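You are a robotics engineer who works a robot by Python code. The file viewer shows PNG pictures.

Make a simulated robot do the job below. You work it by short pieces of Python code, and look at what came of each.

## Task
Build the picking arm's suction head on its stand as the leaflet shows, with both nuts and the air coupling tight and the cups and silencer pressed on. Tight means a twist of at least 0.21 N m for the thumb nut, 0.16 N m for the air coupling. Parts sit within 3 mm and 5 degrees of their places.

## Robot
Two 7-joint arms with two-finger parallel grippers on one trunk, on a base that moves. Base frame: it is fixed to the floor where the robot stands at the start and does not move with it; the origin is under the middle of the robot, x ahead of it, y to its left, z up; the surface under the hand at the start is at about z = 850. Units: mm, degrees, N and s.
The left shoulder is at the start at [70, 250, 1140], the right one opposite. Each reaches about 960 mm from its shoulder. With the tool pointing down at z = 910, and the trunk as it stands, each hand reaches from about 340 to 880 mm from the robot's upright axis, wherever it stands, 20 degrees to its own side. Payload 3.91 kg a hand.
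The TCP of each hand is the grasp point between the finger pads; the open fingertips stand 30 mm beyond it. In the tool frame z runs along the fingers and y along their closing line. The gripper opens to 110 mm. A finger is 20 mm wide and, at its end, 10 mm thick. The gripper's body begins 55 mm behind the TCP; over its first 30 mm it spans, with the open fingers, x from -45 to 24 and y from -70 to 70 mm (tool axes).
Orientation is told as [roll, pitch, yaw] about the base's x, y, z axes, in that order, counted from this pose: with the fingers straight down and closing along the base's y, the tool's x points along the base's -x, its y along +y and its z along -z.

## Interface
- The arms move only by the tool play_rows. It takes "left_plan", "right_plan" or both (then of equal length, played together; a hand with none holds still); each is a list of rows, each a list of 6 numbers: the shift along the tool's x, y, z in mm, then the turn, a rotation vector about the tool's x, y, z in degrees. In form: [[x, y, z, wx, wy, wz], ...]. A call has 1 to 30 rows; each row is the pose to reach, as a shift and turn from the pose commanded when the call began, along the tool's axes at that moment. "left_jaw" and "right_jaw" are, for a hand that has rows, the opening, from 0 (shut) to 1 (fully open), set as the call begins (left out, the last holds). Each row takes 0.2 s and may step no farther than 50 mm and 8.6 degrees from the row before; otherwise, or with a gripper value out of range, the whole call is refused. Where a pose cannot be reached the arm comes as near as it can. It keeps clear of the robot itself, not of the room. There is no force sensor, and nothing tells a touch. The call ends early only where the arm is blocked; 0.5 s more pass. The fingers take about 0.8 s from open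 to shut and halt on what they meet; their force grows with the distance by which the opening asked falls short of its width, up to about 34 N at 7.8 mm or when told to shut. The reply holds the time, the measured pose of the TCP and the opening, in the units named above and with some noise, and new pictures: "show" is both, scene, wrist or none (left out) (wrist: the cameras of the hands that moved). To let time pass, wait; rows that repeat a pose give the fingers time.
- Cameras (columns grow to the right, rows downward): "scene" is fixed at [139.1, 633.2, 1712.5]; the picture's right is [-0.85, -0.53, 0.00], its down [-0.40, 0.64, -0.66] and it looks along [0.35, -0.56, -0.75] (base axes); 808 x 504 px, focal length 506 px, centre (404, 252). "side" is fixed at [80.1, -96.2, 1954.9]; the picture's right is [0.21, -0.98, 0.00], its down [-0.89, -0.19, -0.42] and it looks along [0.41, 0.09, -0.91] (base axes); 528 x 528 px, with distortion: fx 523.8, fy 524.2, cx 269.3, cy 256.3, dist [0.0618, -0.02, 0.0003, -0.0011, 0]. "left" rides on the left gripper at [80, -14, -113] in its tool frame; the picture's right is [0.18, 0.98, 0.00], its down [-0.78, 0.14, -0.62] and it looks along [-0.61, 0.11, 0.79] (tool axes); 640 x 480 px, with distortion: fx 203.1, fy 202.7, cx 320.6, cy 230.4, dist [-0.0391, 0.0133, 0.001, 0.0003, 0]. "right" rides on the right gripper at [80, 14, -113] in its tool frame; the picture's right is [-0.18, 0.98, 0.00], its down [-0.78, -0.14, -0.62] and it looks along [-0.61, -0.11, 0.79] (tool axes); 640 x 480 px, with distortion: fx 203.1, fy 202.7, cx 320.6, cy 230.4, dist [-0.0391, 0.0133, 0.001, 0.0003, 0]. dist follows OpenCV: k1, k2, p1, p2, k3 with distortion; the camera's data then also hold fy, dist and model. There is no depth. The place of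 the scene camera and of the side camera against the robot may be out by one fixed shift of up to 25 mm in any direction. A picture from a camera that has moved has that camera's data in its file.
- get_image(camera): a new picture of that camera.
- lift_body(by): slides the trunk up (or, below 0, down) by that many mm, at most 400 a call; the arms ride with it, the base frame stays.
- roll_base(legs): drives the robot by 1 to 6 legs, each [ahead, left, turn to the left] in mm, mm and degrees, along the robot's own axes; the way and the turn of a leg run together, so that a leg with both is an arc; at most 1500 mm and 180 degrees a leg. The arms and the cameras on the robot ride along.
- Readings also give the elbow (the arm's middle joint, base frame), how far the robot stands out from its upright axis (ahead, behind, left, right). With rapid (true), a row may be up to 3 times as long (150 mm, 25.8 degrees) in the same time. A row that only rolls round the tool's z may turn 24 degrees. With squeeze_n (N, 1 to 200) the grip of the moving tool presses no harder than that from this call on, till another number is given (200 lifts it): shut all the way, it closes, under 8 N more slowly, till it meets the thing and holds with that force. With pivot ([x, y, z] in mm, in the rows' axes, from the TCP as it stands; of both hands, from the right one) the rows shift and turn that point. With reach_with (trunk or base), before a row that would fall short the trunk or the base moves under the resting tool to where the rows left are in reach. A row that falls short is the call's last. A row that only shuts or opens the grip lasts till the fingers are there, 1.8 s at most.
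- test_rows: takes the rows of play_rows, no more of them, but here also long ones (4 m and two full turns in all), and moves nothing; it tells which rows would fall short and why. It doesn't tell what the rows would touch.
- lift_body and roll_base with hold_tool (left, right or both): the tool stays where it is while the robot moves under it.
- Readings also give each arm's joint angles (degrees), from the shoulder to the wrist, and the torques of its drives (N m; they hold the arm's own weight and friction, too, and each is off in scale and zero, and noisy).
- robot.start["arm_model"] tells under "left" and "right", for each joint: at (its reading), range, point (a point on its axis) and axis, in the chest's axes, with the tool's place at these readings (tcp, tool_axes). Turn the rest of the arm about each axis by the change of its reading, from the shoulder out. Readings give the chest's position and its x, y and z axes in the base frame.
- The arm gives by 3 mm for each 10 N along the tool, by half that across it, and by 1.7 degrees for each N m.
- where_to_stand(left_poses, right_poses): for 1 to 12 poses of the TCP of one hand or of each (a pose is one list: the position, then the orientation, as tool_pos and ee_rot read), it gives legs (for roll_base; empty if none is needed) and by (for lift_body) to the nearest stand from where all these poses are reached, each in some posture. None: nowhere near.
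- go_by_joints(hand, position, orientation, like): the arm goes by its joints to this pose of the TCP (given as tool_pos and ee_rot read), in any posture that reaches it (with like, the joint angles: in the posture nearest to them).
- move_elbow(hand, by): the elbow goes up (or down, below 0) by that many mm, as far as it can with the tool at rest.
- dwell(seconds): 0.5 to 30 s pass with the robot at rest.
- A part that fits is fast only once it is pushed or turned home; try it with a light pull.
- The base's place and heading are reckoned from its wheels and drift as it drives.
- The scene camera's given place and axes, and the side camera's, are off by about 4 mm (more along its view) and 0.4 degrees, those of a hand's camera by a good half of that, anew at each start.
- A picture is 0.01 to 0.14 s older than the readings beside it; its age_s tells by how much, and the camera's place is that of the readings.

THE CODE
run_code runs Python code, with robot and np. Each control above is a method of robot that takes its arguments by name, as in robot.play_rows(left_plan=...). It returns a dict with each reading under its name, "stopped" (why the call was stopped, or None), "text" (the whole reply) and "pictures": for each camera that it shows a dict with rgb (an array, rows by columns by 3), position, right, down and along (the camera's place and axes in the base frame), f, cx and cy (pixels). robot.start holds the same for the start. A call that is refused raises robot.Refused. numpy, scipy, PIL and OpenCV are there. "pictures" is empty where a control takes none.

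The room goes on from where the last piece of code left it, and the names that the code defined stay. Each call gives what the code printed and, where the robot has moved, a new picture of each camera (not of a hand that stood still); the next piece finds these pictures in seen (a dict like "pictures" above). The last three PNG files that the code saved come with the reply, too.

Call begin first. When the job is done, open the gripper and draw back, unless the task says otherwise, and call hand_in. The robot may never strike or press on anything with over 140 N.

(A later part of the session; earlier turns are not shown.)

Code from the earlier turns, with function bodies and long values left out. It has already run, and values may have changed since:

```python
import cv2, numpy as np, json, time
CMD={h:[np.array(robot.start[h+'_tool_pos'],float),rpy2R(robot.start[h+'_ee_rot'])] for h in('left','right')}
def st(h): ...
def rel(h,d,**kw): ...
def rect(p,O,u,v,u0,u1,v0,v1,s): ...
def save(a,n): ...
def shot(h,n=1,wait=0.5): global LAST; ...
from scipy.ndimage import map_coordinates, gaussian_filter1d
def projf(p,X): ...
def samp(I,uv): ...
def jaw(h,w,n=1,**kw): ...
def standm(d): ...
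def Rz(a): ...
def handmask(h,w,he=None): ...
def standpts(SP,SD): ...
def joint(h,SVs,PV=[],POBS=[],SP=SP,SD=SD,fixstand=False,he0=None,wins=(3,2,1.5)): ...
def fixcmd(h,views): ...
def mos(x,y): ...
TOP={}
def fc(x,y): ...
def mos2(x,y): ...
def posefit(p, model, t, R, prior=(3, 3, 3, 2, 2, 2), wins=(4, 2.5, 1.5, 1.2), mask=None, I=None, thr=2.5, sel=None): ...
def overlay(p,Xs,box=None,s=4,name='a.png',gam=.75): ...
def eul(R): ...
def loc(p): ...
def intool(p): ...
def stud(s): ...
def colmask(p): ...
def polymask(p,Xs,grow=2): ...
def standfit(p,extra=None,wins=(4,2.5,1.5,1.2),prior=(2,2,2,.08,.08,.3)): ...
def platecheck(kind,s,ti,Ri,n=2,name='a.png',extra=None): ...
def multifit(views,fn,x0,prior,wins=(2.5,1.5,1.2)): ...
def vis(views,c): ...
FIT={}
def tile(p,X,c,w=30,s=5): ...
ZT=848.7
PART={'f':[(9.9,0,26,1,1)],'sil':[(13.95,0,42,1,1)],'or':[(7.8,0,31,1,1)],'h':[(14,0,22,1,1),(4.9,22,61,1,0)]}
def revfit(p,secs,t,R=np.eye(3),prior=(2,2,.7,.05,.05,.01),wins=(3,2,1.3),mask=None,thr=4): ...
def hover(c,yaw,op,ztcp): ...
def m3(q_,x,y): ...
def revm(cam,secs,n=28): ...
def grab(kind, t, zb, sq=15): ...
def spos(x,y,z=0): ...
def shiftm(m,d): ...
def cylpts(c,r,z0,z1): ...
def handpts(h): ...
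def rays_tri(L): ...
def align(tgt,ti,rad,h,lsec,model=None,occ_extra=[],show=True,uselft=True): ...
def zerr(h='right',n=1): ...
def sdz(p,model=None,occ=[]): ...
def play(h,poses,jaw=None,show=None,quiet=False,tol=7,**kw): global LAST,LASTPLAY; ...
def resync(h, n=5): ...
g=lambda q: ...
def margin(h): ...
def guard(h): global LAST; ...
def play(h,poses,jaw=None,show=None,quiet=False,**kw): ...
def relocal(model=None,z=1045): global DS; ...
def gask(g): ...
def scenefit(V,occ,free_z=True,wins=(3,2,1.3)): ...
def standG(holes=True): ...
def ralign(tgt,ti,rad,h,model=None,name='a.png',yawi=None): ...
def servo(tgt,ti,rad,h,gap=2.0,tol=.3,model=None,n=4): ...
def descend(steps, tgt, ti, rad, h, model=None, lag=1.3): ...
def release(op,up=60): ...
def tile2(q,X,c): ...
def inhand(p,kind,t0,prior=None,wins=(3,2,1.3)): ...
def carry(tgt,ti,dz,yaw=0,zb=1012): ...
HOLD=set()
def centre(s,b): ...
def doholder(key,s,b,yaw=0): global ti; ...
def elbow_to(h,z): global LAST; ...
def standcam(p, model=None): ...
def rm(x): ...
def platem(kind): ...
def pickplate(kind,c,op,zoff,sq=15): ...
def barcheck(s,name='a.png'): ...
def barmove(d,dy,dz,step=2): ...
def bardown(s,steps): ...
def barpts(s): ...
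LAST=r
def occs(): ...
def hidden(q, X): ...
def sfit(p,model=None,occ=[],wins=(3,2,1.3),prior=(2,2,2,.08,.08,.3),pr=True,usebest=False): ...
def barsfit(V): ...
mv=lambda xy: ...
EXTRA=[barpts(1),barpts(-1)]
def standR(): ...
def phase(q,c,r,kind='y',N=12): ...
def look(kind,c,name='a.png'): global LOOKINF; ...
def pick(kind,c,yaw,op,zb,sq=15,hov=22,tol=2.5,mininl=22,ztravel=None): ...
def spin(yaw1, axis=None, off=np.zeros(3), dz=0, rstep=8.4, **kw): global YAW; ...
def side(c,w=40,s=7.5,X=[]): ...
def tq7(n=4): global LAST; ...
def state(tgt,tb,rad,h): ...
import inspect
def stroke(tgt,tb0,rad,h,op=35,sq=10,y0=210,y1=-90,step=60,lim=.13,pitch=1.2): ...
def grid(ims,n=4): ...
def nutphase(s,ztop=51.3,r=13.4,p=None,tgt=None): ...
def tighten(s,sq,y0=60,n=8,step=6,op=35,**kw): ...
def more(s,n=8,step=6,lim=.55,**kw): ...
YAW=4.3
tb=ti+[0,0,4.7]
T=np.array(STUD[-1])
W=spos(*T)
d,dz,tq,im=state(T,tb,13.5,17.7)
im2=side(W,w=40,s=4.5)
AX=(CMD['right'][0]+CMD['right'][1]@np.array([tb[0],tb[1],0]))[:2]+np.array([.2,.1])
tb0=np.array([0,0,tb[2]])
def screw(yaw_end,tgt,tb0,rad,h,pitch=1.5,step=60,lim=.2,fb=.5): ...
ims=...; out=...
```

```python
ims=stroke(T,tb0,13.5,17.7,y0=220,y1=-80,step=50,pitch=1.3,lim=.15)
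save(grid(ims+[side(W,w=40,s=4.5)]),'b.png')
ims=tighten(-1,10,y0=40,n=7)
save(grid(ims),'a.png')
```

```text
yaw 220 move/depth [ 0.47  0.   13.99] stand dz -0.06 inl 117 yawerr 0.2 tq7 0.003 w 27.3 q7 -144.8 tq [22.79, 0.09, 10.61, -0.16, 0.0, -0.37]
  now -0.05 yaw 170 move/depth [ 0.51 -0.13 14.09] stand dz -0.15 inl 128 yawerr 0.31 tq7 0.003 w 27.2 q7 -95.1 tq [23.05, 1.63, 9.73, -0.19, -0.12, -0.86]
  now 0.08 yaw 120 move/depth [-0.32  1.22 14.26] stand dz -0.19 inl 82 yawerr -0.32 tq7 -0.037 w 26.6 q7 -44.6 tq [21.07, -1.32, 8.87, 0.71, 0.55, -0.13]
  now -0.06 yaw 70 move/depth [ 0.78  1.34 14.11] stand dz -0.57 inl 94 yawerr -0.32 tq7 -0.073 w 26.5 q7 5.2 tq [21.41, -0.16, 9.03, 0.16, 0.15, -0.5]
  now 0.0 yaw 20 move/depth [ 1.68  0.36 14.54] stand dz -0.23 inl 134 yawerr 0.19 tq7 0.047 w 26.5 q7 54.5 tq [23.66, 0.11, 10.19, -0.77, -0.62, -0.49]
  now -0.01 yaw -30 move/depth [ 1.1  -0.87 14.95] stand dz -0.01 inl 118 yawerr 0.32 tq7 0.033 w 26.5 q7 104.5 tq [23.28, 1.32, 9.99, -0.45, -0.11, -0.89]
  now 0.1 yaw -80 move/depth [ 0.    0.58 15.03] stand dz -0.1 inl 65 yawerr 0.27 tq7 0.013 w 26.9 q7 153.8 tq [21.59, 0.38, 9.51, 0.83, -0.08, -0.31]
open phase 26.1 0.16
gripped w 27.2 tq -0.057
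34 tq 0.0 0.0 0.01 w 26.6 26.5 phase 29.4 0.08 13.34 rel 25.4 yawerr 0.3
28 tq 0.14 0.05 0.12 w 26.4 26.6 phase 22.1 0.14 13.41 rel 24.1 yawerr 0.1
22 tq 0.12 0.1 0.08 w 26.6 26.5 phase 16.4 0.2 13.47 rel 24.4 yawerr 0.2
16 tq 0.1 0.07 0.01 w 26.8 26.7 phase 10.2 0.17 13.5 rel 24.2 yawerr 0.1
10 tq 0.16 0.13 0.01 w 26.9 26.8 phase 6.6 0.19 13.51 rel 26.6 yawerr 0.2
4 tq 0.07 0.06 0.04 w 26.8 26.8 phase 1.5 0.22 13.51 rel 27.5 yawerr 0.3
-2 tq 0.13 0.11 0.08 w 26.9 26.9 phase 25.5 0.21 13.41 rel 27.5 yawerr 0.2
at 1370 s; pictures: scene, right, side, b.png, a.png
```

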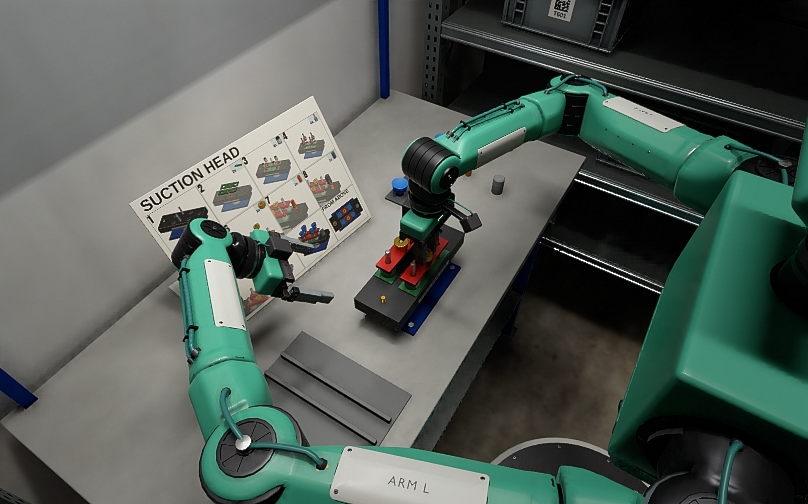

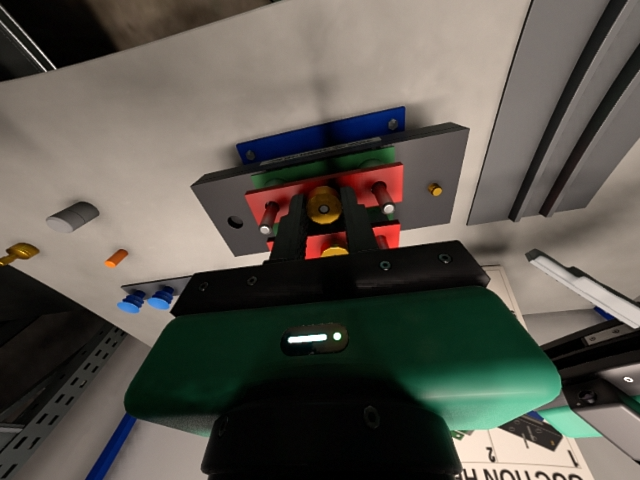

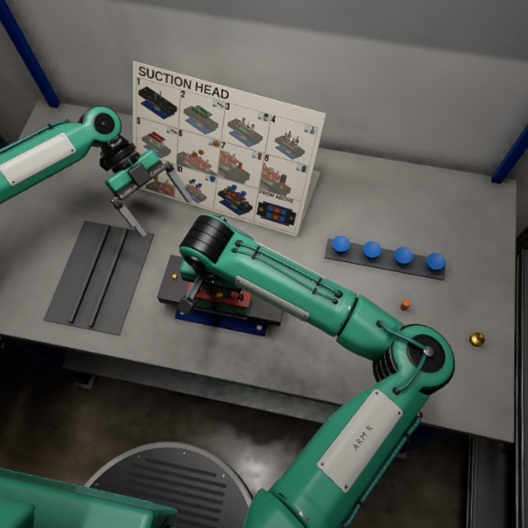

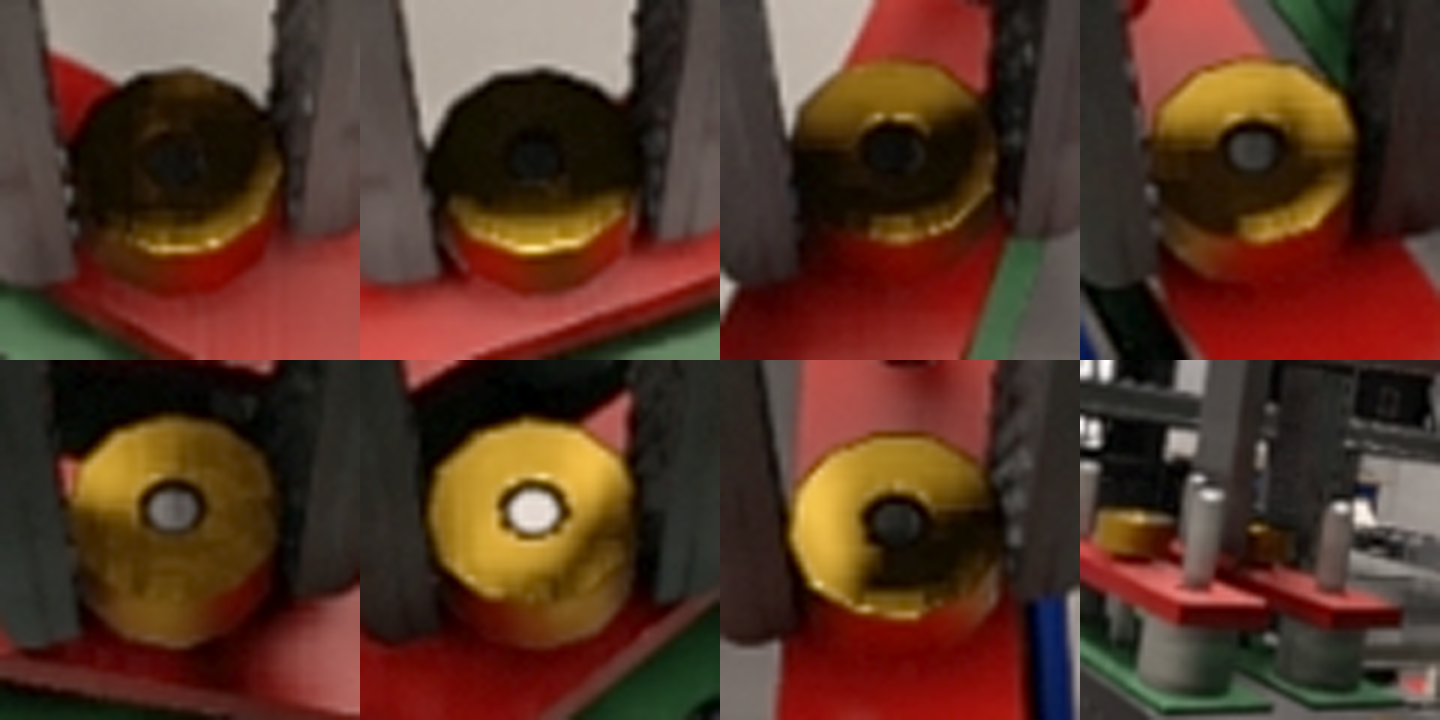

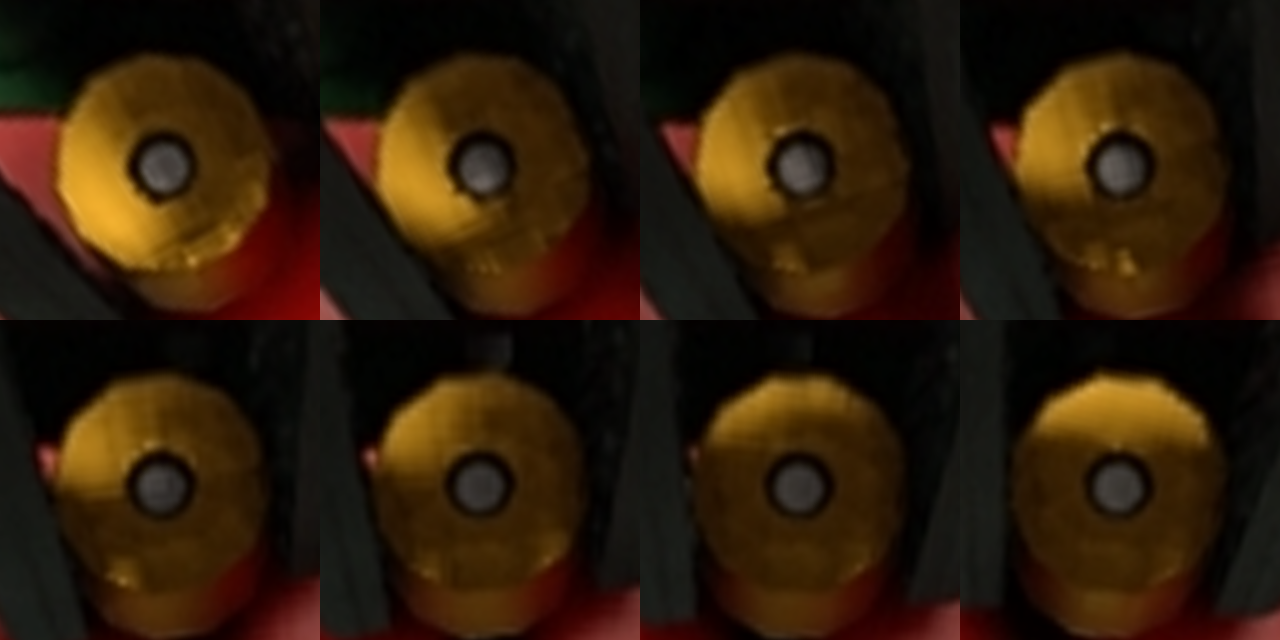

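```python
jaw('right',35,quiet=True)
spin(90,axis=AX,rstep=20)
jaw('right',0,squeeze_n=28,quiet=True)
ims=more(-1,n=14,step=8,lim=.42)
save(grid(ims),'a.png')
```

```text
82 tq -0.07 -0.02 w 26.6 26.6 phase 22.3 0.18 13.28 rel 0.3
74 tq 0.11 0.11 w 26.2 26.1 phase 20.1 0.16 13.2 rel 6.1
66 tq 0.17 0.12 w 26.1 26.1 phase 12.9 0.17 13.2 rel 6.9
58 tq 0.14 0.08 w 26.1 26.1 phase 5.4 0.16 13.15 rel 7.4
50 tq 0.12 0.16 w 26.1 26.1 phase 28.2 0.11 13.34 rel 8.2
42 tq 0.18 0.16 w 26.1 26.1 phase 22.6 0.17 13.34 rel 10.6
34 tq 0.21 0.1 w 26.1 26.1 phase 12.7 0.19 13.39 rel 8.7
26 tq 0.15 0.14 w 26.1 26.1 phase 5.9 0.16 13.38 rel 9.9
18 tq 0.26 0.08 w 26.1 26.1 phase 28.6 0.17 13.51 rel 10.6
10 tq 0.18 0.23 w 26.1 26.1 phase 21.1 0.17 13.51 rel 11.1
2 tq 0.34 0.21 w 26.1 26.1 phase 12.1 0.19 13.47 rel 10.1
-6 tq 0.38 0.12 w 26.1 26.1 phase 5.7 0.2 13.34 rel 11.7
-14 tq 0.28 0.15 w 26.1 26.1 phase 27.7 0.18 13.26 rel 11.7
-22 tq 0.39 0.19 w 26.1 26.1 phase 19.6 0.18 13.23 rel 11.6
at 1387 s; pictures: scene, right, side, a.png
```

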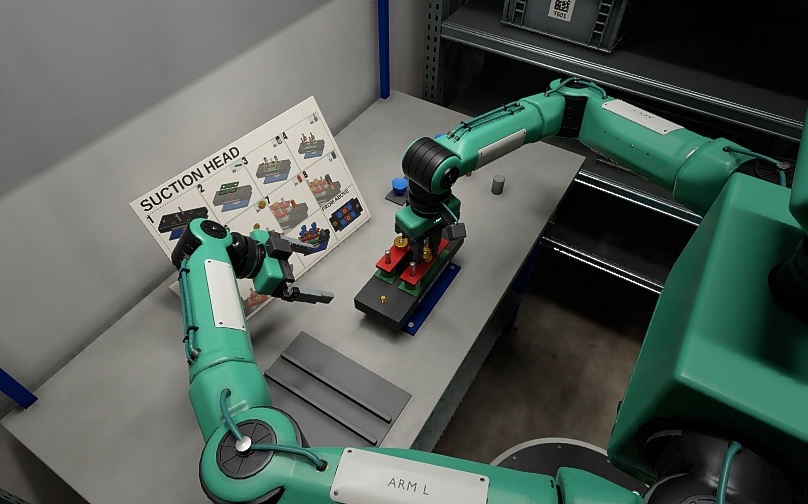

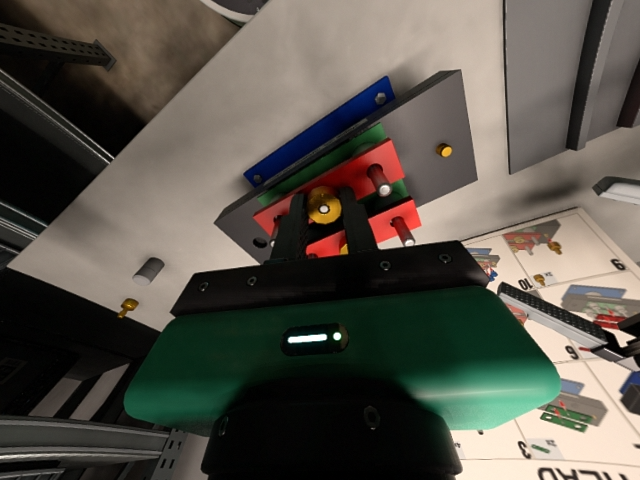

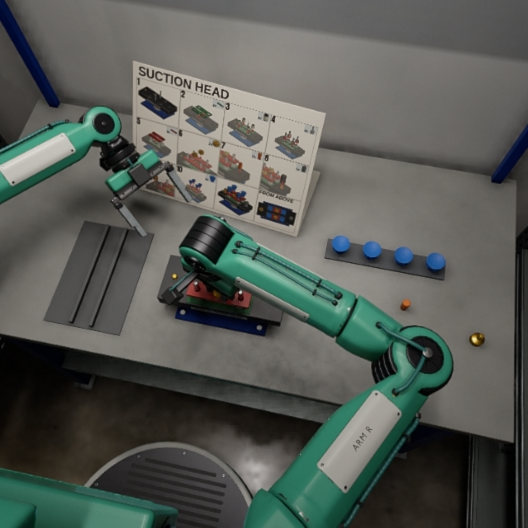

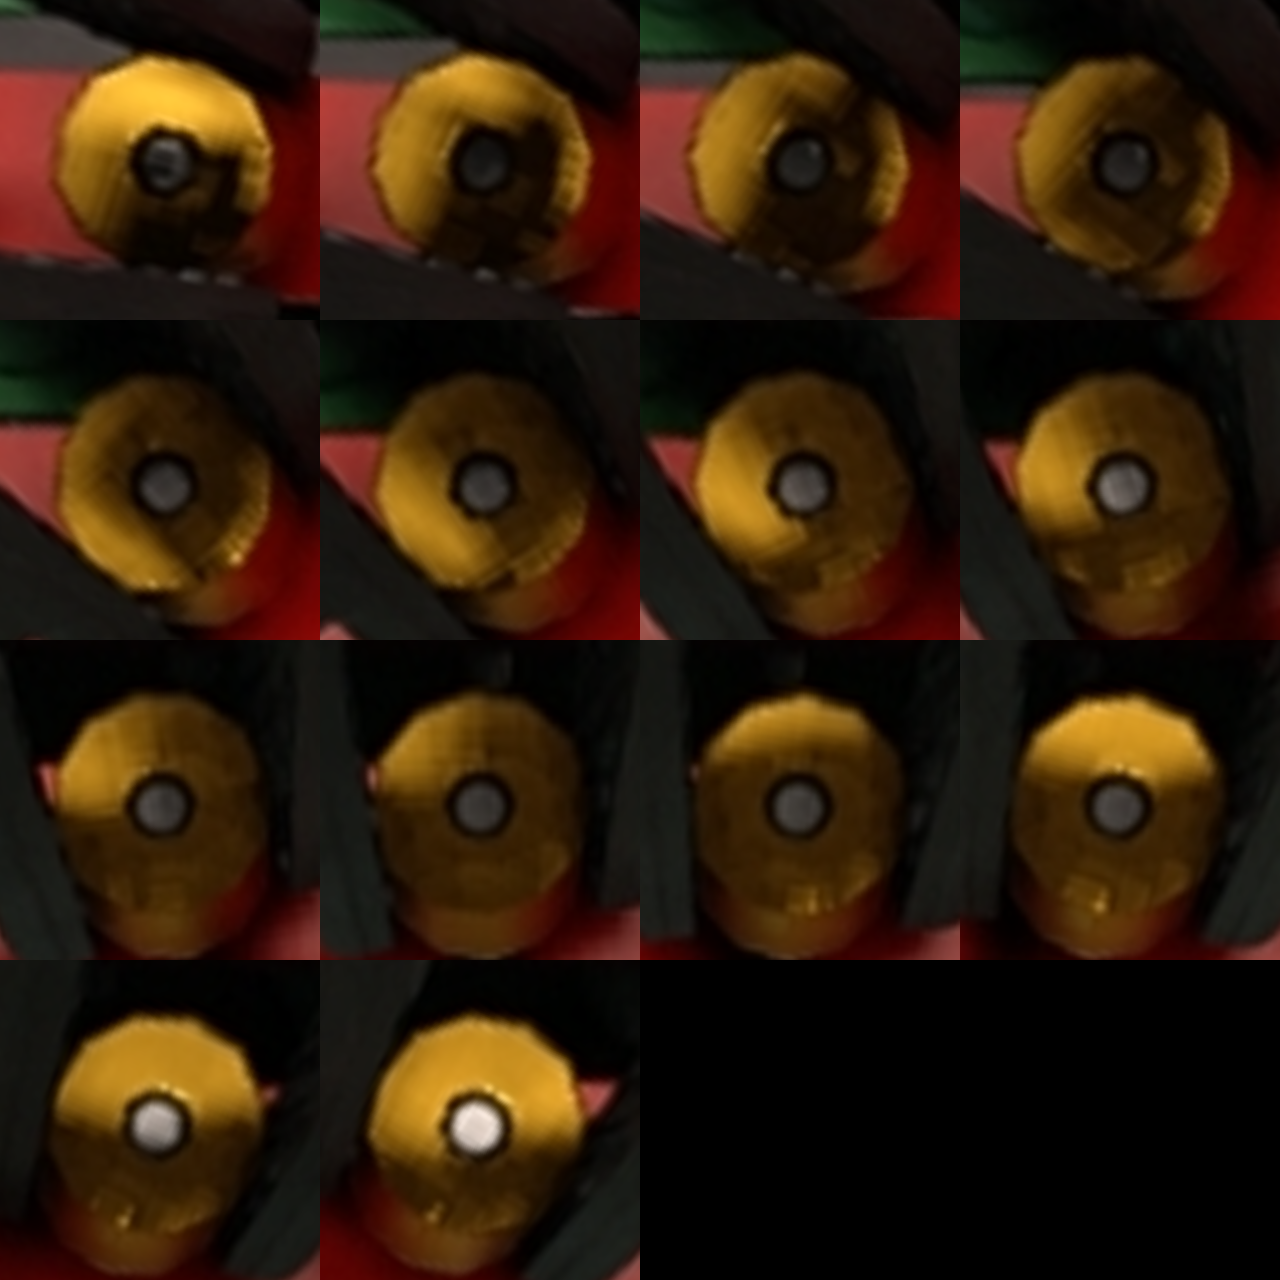

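```python
ims=more(-1,n=3,step=8,lim=.48)
jaw('right',35,quiet=True);print(nutphase(-1)[:3])
spin(0,axis=AX,rstep=20)
rel('right',[0,0,25],step=8,quiet=True);rel('right',[0,0,45],step=20,quiet=True)
save(side(spos(0,0,40),w=60,s=7),'a.png')
print(FIT['or'],FIT['sil'],PART['or'],PART['sil'],TOP['cp'])
```

```text
-30 tq 0.33 0.22 w 26.1 26.1 phase 12.4 0.17 13.14 rel 12.4
-38 tq 0.3 0.18 w 26.2 26.1 phase 3.1 0.12 13.08 rel 11.1
-46 tq 0.22 0.19 w 26.6 26.6 phase 29.4 0.14 13.07 rel 15.4
(np.float64(28.90274940688569), np.float64(0.1963661141404832), np.float64(13.247789025095786))
[ 519.75 -294.55    7.75  850.03  879.46] [ 431.92 -277.29   13.97  848.59  890.27] [(7.8, 0, 31, 1, 1)] [(13.95, 0, 42, 1, 1)] [ 477.28 -447.61  885.25]
at 1395 s; pictures: scene, right, side, a.png
```

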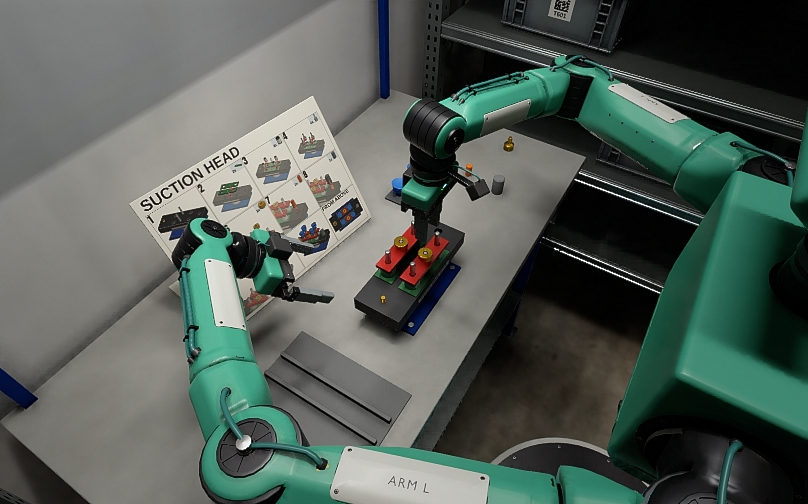

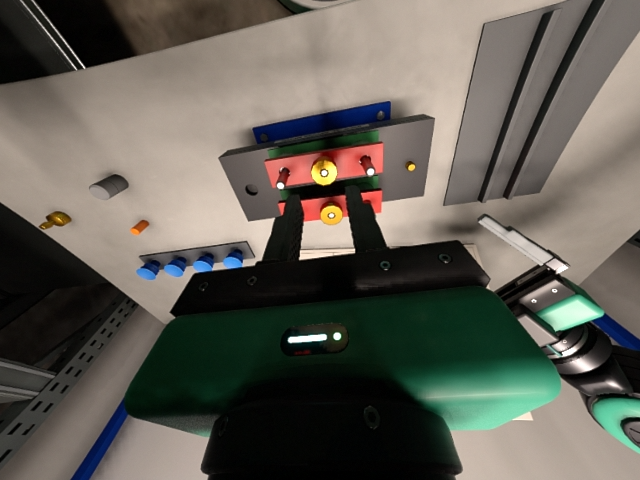

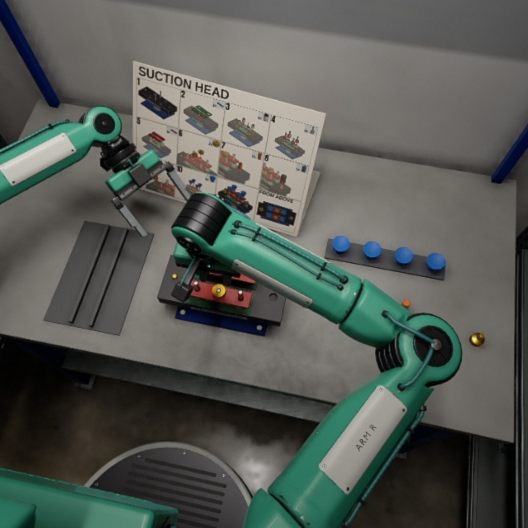

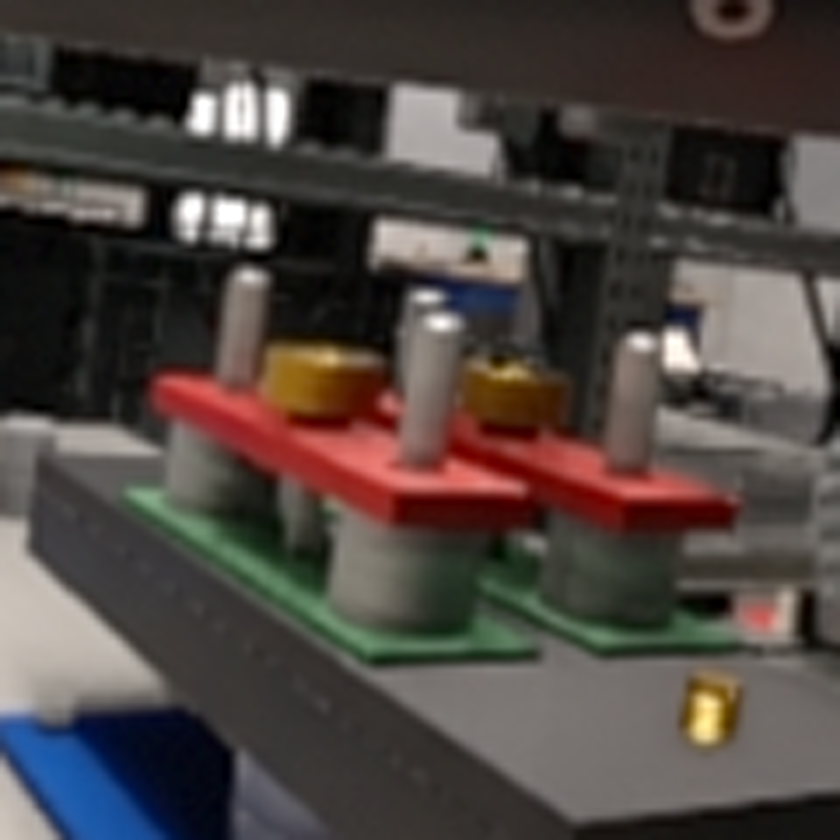

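```python
c=FIT['or'][:2]
hover(c,0,30,ZT+50+25)
t,im=look('or',c)
p=shot('right',3);q=loc(p)
save(np.hstack([im,tile(q,[],t+[0,0,15],w=25,s=10)]),'a.png');print(LAST['right_elbow'],margin('right'))
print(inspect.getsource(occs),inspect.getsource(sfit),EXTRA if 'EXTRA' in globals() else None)
```

```text
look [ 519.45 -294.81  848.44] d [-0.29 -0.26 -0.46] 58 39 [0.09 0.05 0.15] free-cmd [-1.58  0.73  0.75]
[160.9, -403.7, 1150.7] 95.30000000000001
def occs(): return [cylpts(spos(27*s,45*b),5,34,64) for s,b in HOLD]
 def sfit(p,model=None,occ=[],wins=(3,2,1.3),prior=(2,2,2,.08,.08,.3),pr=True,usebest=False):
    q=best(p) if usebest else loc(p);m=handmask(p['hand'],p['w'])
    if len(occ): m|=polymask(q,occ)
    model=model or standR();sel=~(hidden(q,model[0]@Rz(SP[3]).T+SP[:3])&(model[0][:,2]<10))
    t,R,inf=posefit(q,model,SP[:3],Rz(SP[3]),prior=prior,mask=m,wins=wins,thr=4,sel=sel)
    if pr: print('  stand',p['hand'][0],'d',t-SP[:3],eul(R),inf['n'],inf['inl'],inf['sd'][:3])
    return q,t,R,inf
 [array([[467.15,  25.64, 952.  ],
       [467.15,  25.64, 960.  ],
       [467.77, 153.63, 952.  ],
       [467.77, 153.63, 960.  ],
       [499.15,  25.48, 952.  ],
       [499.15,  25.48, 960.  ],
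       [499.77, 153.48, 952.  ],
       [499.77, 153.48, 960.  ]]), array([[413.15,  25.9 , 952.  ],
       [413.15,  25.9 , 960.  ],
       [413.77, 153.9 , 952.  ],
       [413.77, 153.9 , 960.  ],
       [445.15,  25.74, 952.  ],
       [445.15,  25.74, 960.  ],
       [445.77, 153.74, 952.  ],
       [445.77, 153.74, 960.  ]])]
at 1404 s; pictures: scene, right, side, a.png
```

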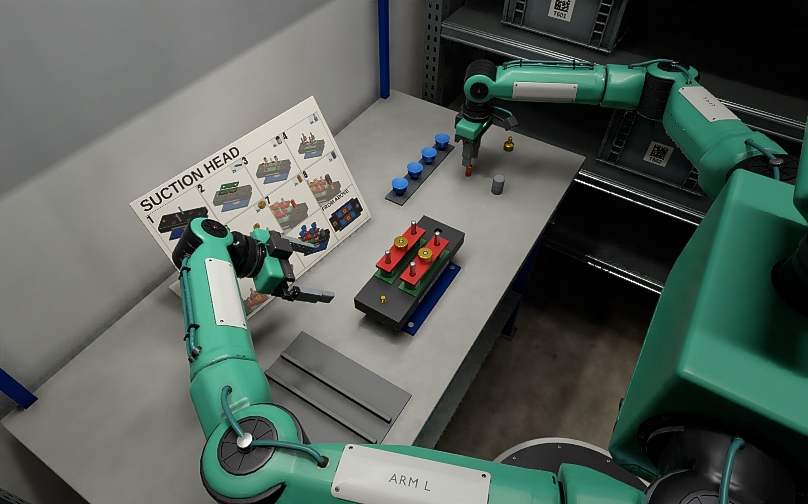

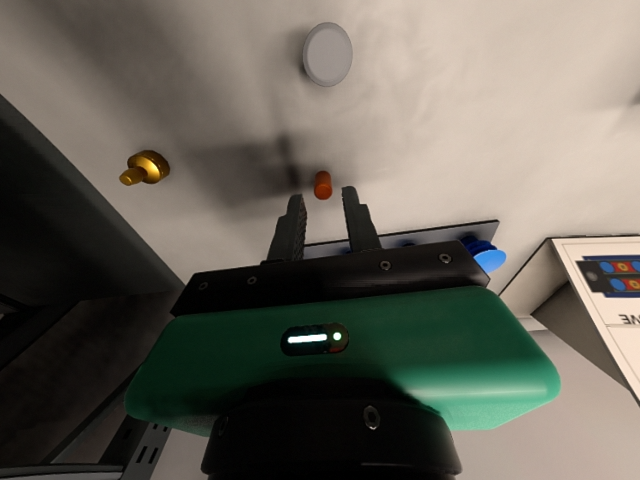

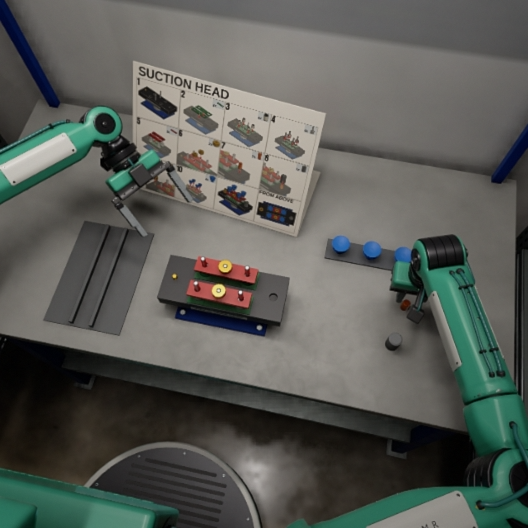

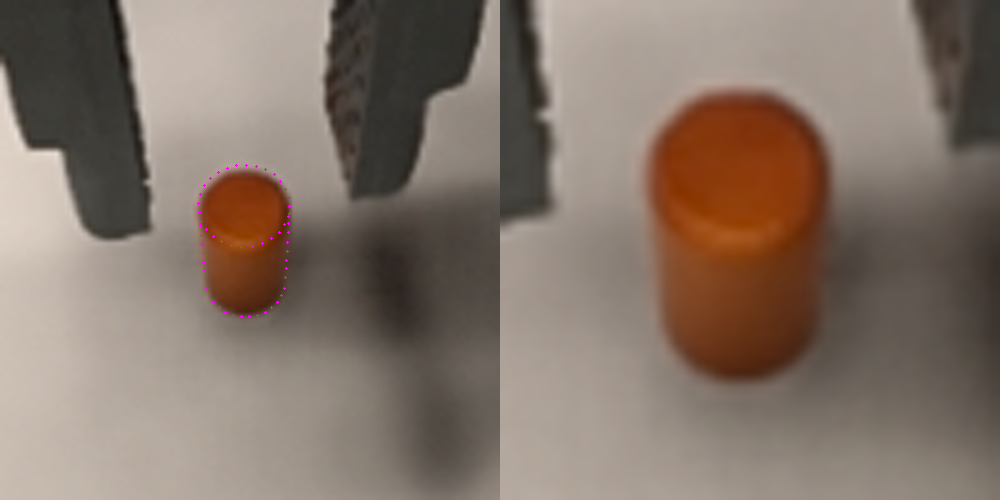

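```python
PART['or']=[(7.7,0,30,1,1)]
t,im=look('or',t[:2])
p0=grab('or',np.array([t[0],t[1],ZT]),49,15)
ti,Ri,im1=inhand(p0,'or',[0,0,49])
rel('right',[0,0,40],step=12,quiet=True)
p1=shot('right',2);ti2,Ri2,im2=inhand(p1,'or',ti)
save(np.hstack([im,im1,im2]),'c.png')
ti=(ti+ti2)/2
```

```text
look [ 519.34 -294.73  848.48] d [-0.11  0.07 -0.42] 58 51 [0.09 0.04 0.15] free-cmd [-1.58  0.62  0.75]
r t 1407.5 pos [ 520.  -294.5  898.1] rpy [0.1 0.1 0. ] err [0.66 0.23 0.4 ] [ 0.1  0.1 -0. ] w 14.8
inhand [ 0.55 -0.1  49.04] [-0.04 -0.87  0.  ] 57 35 [0.1  0.06 0.15] w 14.8
inhand [ 0.51 -0.15 49.07] [-0.  -0.6  0. ] 58 38 [0.1  0.07 0.15] w 14.8
at 1409 s; pictures: scene, right, side, c.png
```

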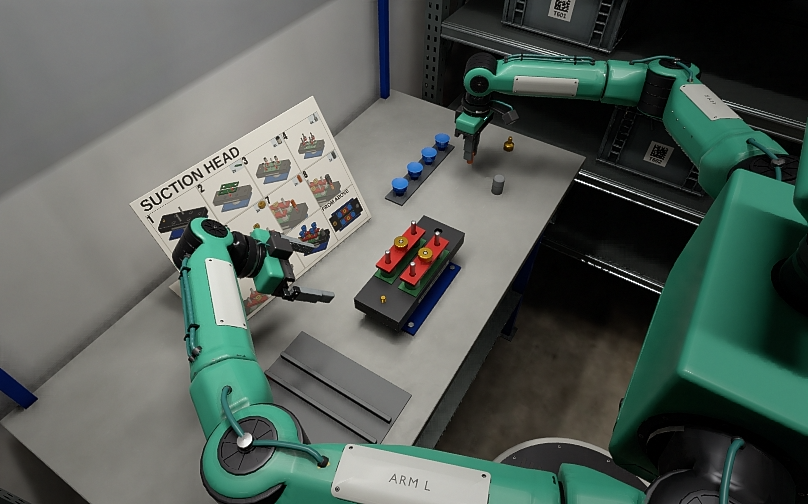

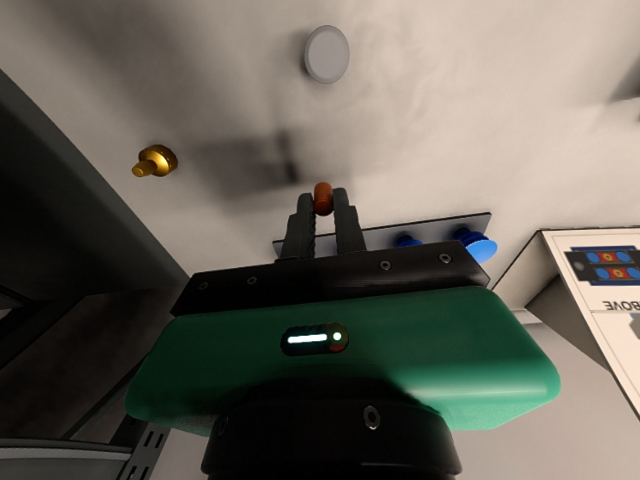

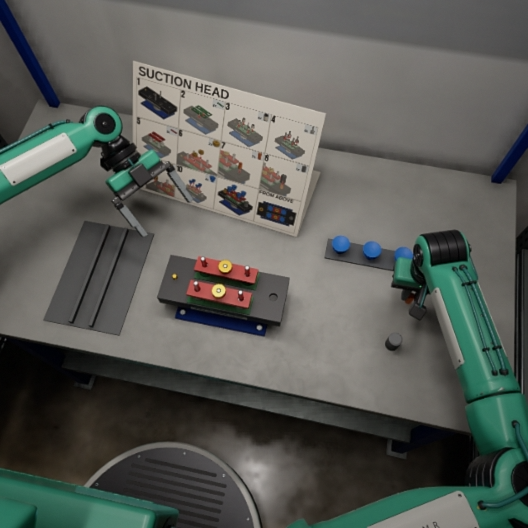

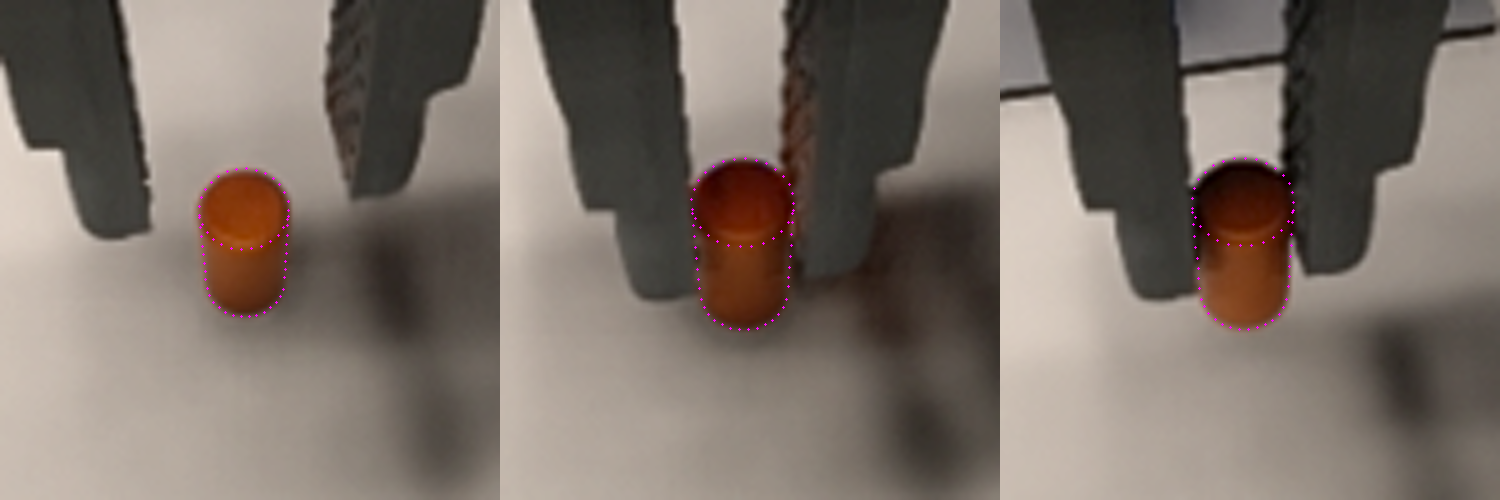

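```python
OCC=[cylpts(spos(27*s,0),13.8,34,52) for s in(1,-1)]
def occs(): return [cylpts(spos(27*s,45*b),5,34,64) for s,b in HOLD]+OCC
HOLE=np.array([0,-104.7,0.])
carry(spos(*HOLE),ti,30,yaw=0);YAW=0
p=shot('right',3);tp,Rp=loc(p)['loc'];b=tp+Rp@ti
q,t,R,inf=sfit(p,occ=[cylpts(b,7.8,0,30)]+occs())
c=t+R@HOLE
im=np.asarray(rect(q,c+[20,20,0],np.array([0,-1.,0]),np.array([-1.,0,0]),0,40,0,40,15)).copy()
import cv2
cv2.circle(im,(300,300),int(8.75*15),(255,0,255),1)
def circfit(q,c,r,span=2.5,sel=None):
    th=np.radians(np.arange(0,360,4.));D=np.stack([np.cos(th),np.sin(th),0*th],-1);c=np.array(c,float)
    for it in range(3):
        rs=r+np.arange(-span,span,.05);P=projf(q,c+D[:,None]*rs[None,:,None])
        v=np.stack([samp(q['rgb'][...,k].astype(float),P) for k in range(3)],-1)
        g=np.linalg.norm(gaussian_filter1d(v,6,axis=1,order=1,mode='nearest'),axis=-1);rr=rs[g.argmax(1)];wt=np.sqrt(g.max(1))
        if sel is not None: wt=wt*sel(np.degrees(th))
        A=np.stack([np.ones_like(th),np.cos(th),np.sin(th)],1);w=wt.copy()
        for k in range(8):
            x=np.linalg.lstsq(A*w[:,None],rr*w,rcond=None)[0];res=rr-A@x;w=wt/np.sqrt(1+(res/.25)**2)
        c[:2]+=x[1:];r=x[0];span=max(1.2,span*.6)
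    return c,r,(abs(res)<.3).mean()
cc,rr,fr=circfit(q,c,8.75);print(R.T@(cc-t),rr,fr)
save(np.hstack([im,tile(q,[inf['X']],b,w=60,s=5)]),'a.png')
```

```text
stand r d [ 0.67 -0.77 -0.27] [-0.03 -0.   -0.29] 161 93 [0.03 0.04 0.09]
[  -0.01 -104.94   -0.  ] 8.52237095381071 0.5222222222222223
at 1418 s; pictures: scene, right, side, a.png
```

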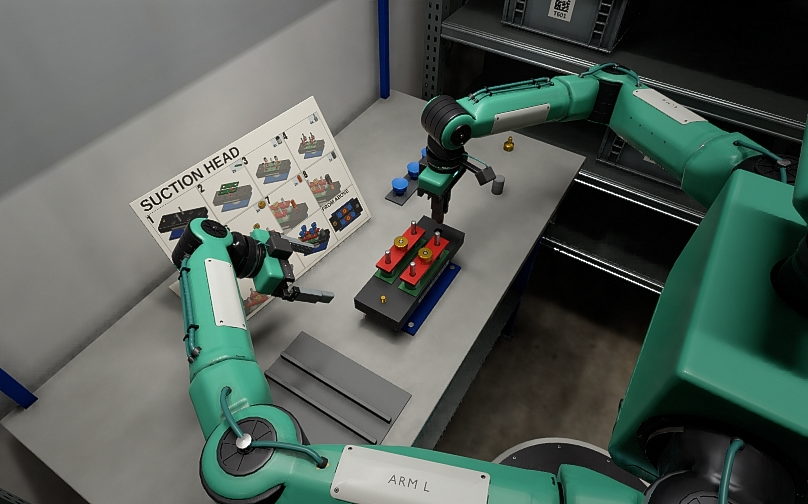

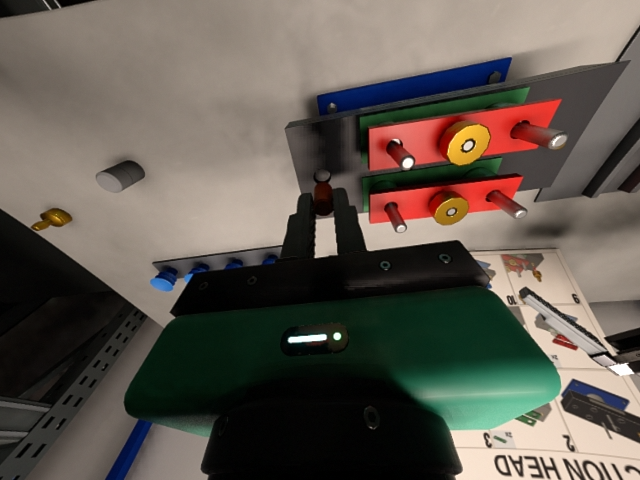

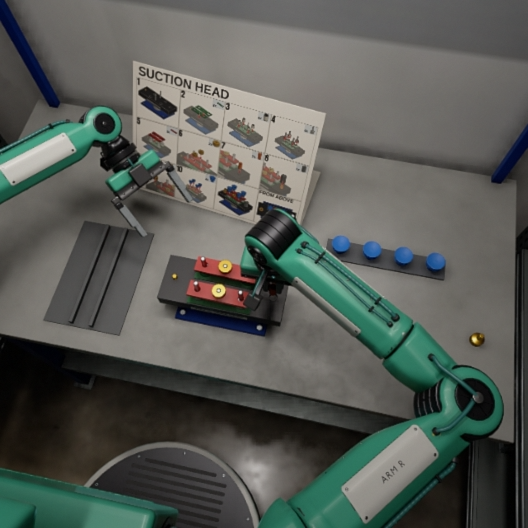

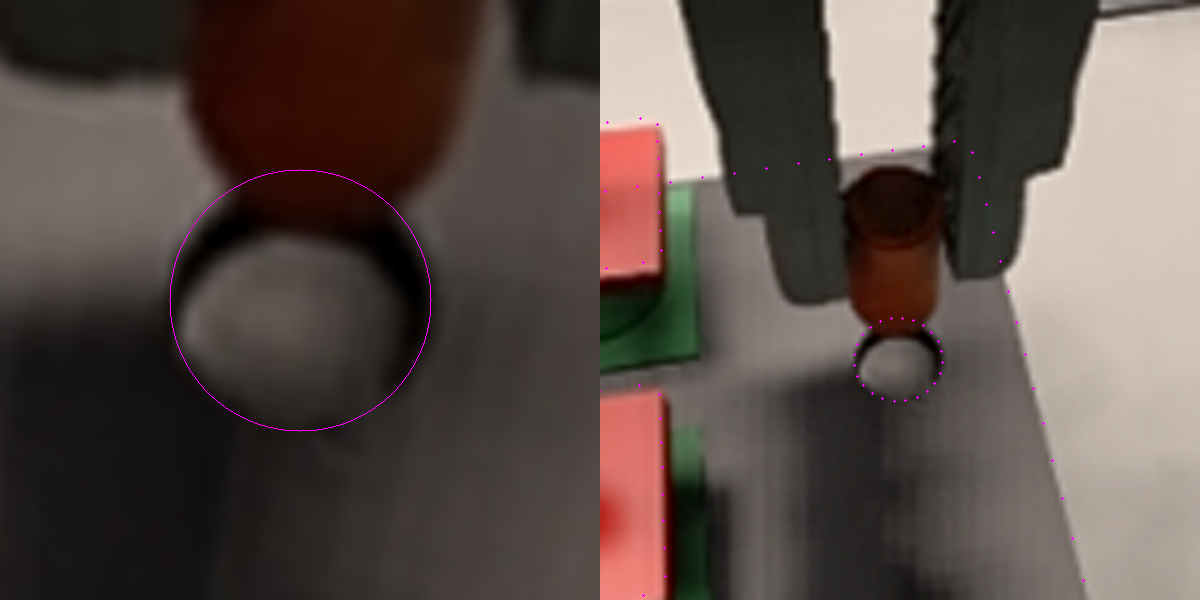

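```python
HOLE=np.array([0,-104.85,0.])
rel('right',[0,0,-22],step=8,quiet=True)
d,im=servo(HOLE,ti,7.8,30,gap=2.0,tol=.3)
d,im2=descend([2,2,2,2,2,1.5,1,1,1,1],HOLE,ti,7.8,30,lag=1.0)
save(np.hstack([im,im2]),'a.png');st('right')
```

```text
stand r d [ 0.34 -0.45  0.25] [ 0.02  0.08 -0.33] 132 69 [0.04 0.05 0.07]
  move [ 0.31 -0.57 -7.79]
  stand r d [0.62 0.01 0.35] [ 0.    0.06 -0.34] 130 68 [0.03 0.04 0.06]
  move [ 0.29  0.41 -1.87]
  stand r d [ 0.35 -0.01  0.47] [ 0.01  0.07 -0.39] 128 73 [0.03 0.05 0.07]
  move [-0.31  0.02 -1.89]
  stand r d [ 0.37  0.09 -0.43] [ 0.02  0.1  -0.34] 130 71 [0.04 0.05 0.07]
  move [ 0.08  0.1  -2.93]
  stand r d [ 0.29  0.14 -0.45] [ 0.03  0.09 -0.36] 129 69 [0.03 0.05 0.07]
  move [-0.05  0.15 -2.97]
  stand r d [ 0.26 -0.07  0.08] [ 0.02  0.08 -0.38] 129 69 [0.03 0.04 0.06]
  move [-0.12 -0.08 -0.42]
     depth -0.42 lag -0.55 tq [21.09, 1.35, 9.89, 1.57, 0.47, -0.14, -0.08]
  stand r d [ 0.53  0.11 -0.52] [ 0.01  0.09 -0.3 ] 129 77 [0.03 0.04 0.06]
  move [0.28 0.12 1.02]
     depth 1.02 lag 0.02 tq [21.34, 0.63, 10.29, 1.0, 0.4, -0.13, 0.07]
  stand r d [ 0.42  0.28 -0.02] [-0.04  0.08 -0.34] 130 65 [0.03 0.04 0.07]
  move [0.03 0.29 3.61]
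     depth 3.61 lag -0.58 tq [20.63, 1.06, 9.25, 1.71, 0.79, -0.32, -0.01]
  stand r d [ 0.41  0.49 -0.12] [-0.    0.15 -0.36] 130 69 [0.03 0.04 0.06]
  move [0.02 0.5  5.43]
     depth 5.43 lag -0.39 tq [20.73, 0.7, 9.85, 1.77, 0.74, -0.26, -0.09]
  stand r d [0.37 0.18 0.19] [ 0.01  0.06 -0.35] 117 65 [0.03 0.04 0.06]
  move [0.05 0.17 7.72]
     depth 7.72 lag -0.68 tq [21.77, 0.38, 9.6, 1.24, 0.54, -0.15, -0.03]
  stand r d [-0.19 -0.21 -0.32] [ 0.03  0.04 -0.34] 121 66 [0.03 0.04 0.06]
  move [-0.51 -0.21  8.67]
     depth 8.67 lag -0.14 tq [21.65, 0.66, 9.54, 1.2, 0.44, -0.07, 0.01]
  stand r d [ 0.17 -0.13 -0.25] [ 0.04  0.07 -0.34] 118 67 [0.03 0.05 0.06]
  move [-0.13 -0.14  9.73]
     depth 9.73 lag -0.2 tq [20.85, 0.55, 9.94, 1.6, 0.44, -0.11, 0.01]
  stand r d [ 0.32 -0.04 -0.96] [ 0.01  0.05 -0.34] 114 63 [0.03 0.04 0.06]
  move [-0.02 -0.09 10.06]
     depth 10.06 lag 0.47 tq [19.65, 0.79, 8.75, 0.89, 0.61, -0.25, -0.03]
  stand r d [ 0.21 -0.15 -1.93] [ 0.03  0.01 -0.36] 111 64 [0.03 0.05 0.06]
  move [-0.09 -0.13 10.05]
     depth 10.05 lag 1.48 tq [18.92, -0.38, 7.99, 0.79, 0.34, 0.15, -0.11]
r t 1432.7 pos [457.3 -15.5 964.1] rpy [0.  0.1 0. ] err [ 0.58 -0.5   1.09] [0.  0.1 0. ] w 14.8
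at 1433 s; pictures: scene, right, side, a.png
```

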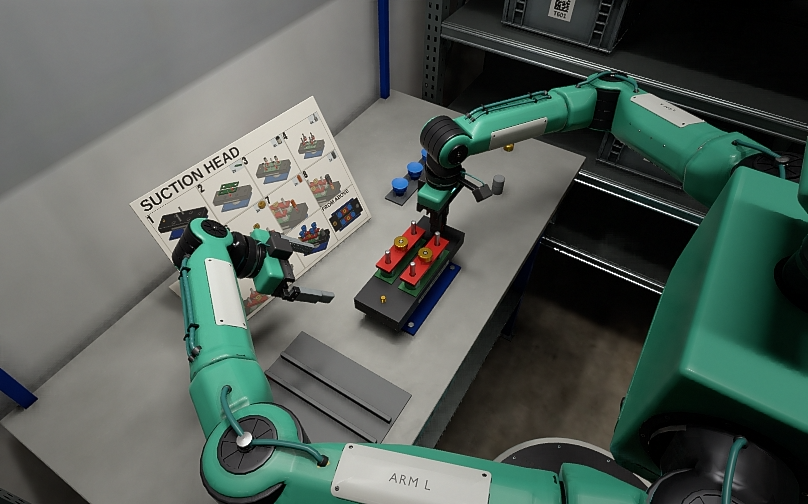

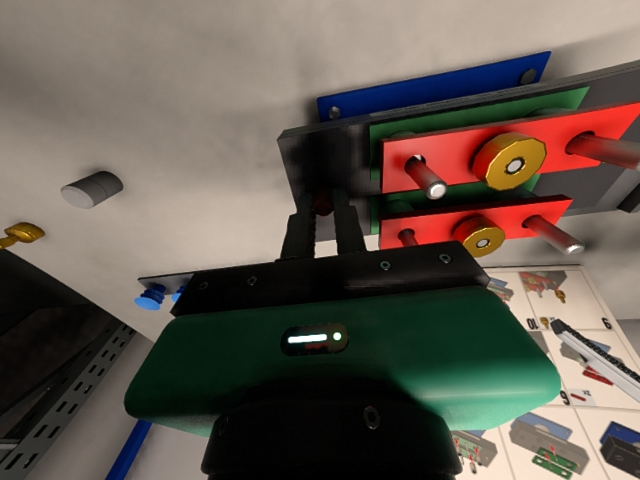

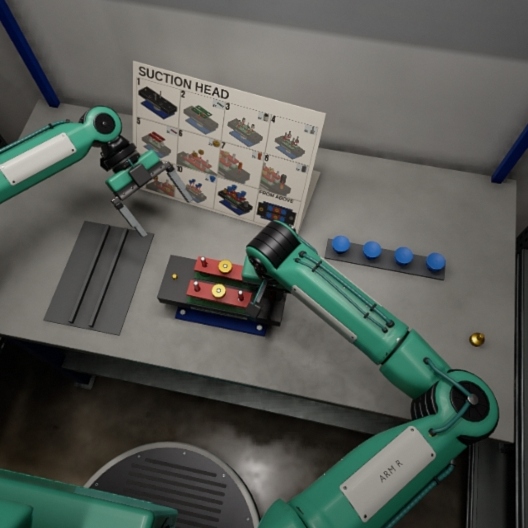

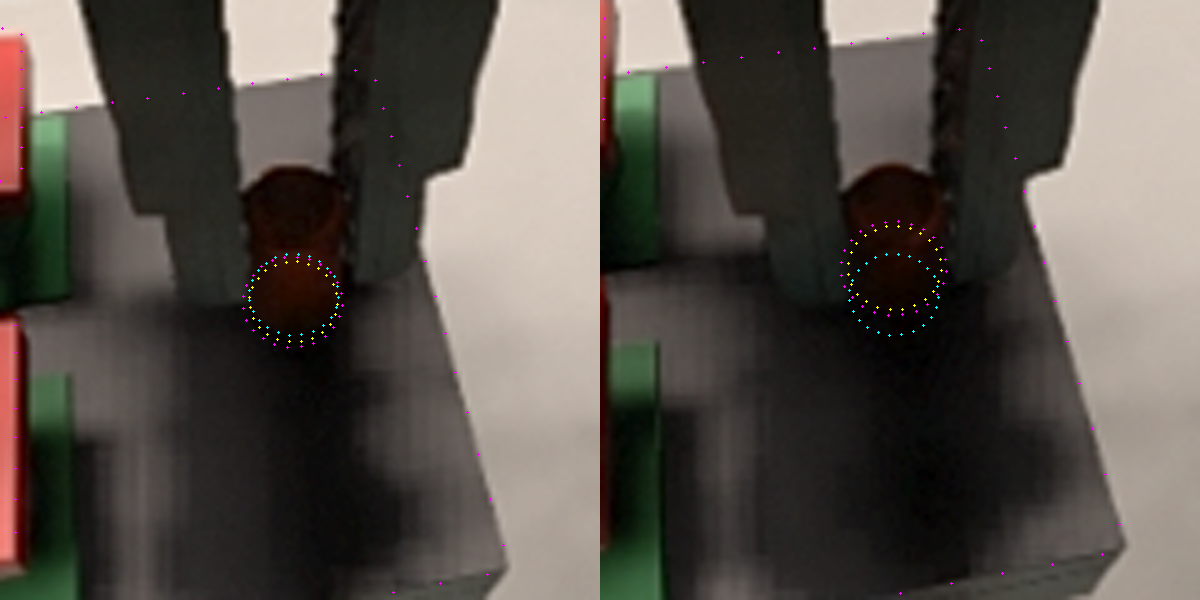

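```python
rel('right',[0,0,1.3],step=1.5,quiet=True)
im0=release(24,up=45)
p=shot('right',3)
q,t,R,inf=sfit(p,occ=[cylpts(spos(*HOLE),7.8,0,20)]+occs())
tn,Rn,inn=revfit(q,[(7.7,10,30,1,0)],t+R@(HOLE+[0,0,-10]),mask=handmask('right',p['w']),prior=(1,1,.3,2,2,.01))
print('nozzle',R.T@(tn-t),eul(Rn),inn['n'],inn['inl'])
im1=tile(q,[inn['X']],tn+[0,0,20],w=30,s=10)
save(np.hstack([im0,im1]),'a.png')
c=FIT['sil'][:2]
hover(c,0,44,ZT+55+30)
t,im=look('sil',c)
p=shot('right',3);q=loc(p)
save(np.hstack([im,tile(q,[],t+[0,0,15],w=40,s=6.25)]),'b.png');print(LAST['right_elbow'],margin('right'))
```

```text
stand r d [ 0.76 -0.57 -1.  ] [-0.05  0.04 -0.35] 148 82 [0.04 0.05 0.09]
nozzle [  -1.62 -103.55   -9.98] [1.62 2.21 0.03] 44 30
look [ 430.81 -276.24  848.99] d [-1.11  1.05  0.09] 58 47 [0.08 0.05 0.14] free-cmd [-0.83 -0.65 -0.47]
[95.4, -436.3, 1168.0] 61.30000000000001
at 1446 s; pictures: scene, right, side, a.png, b.png
```

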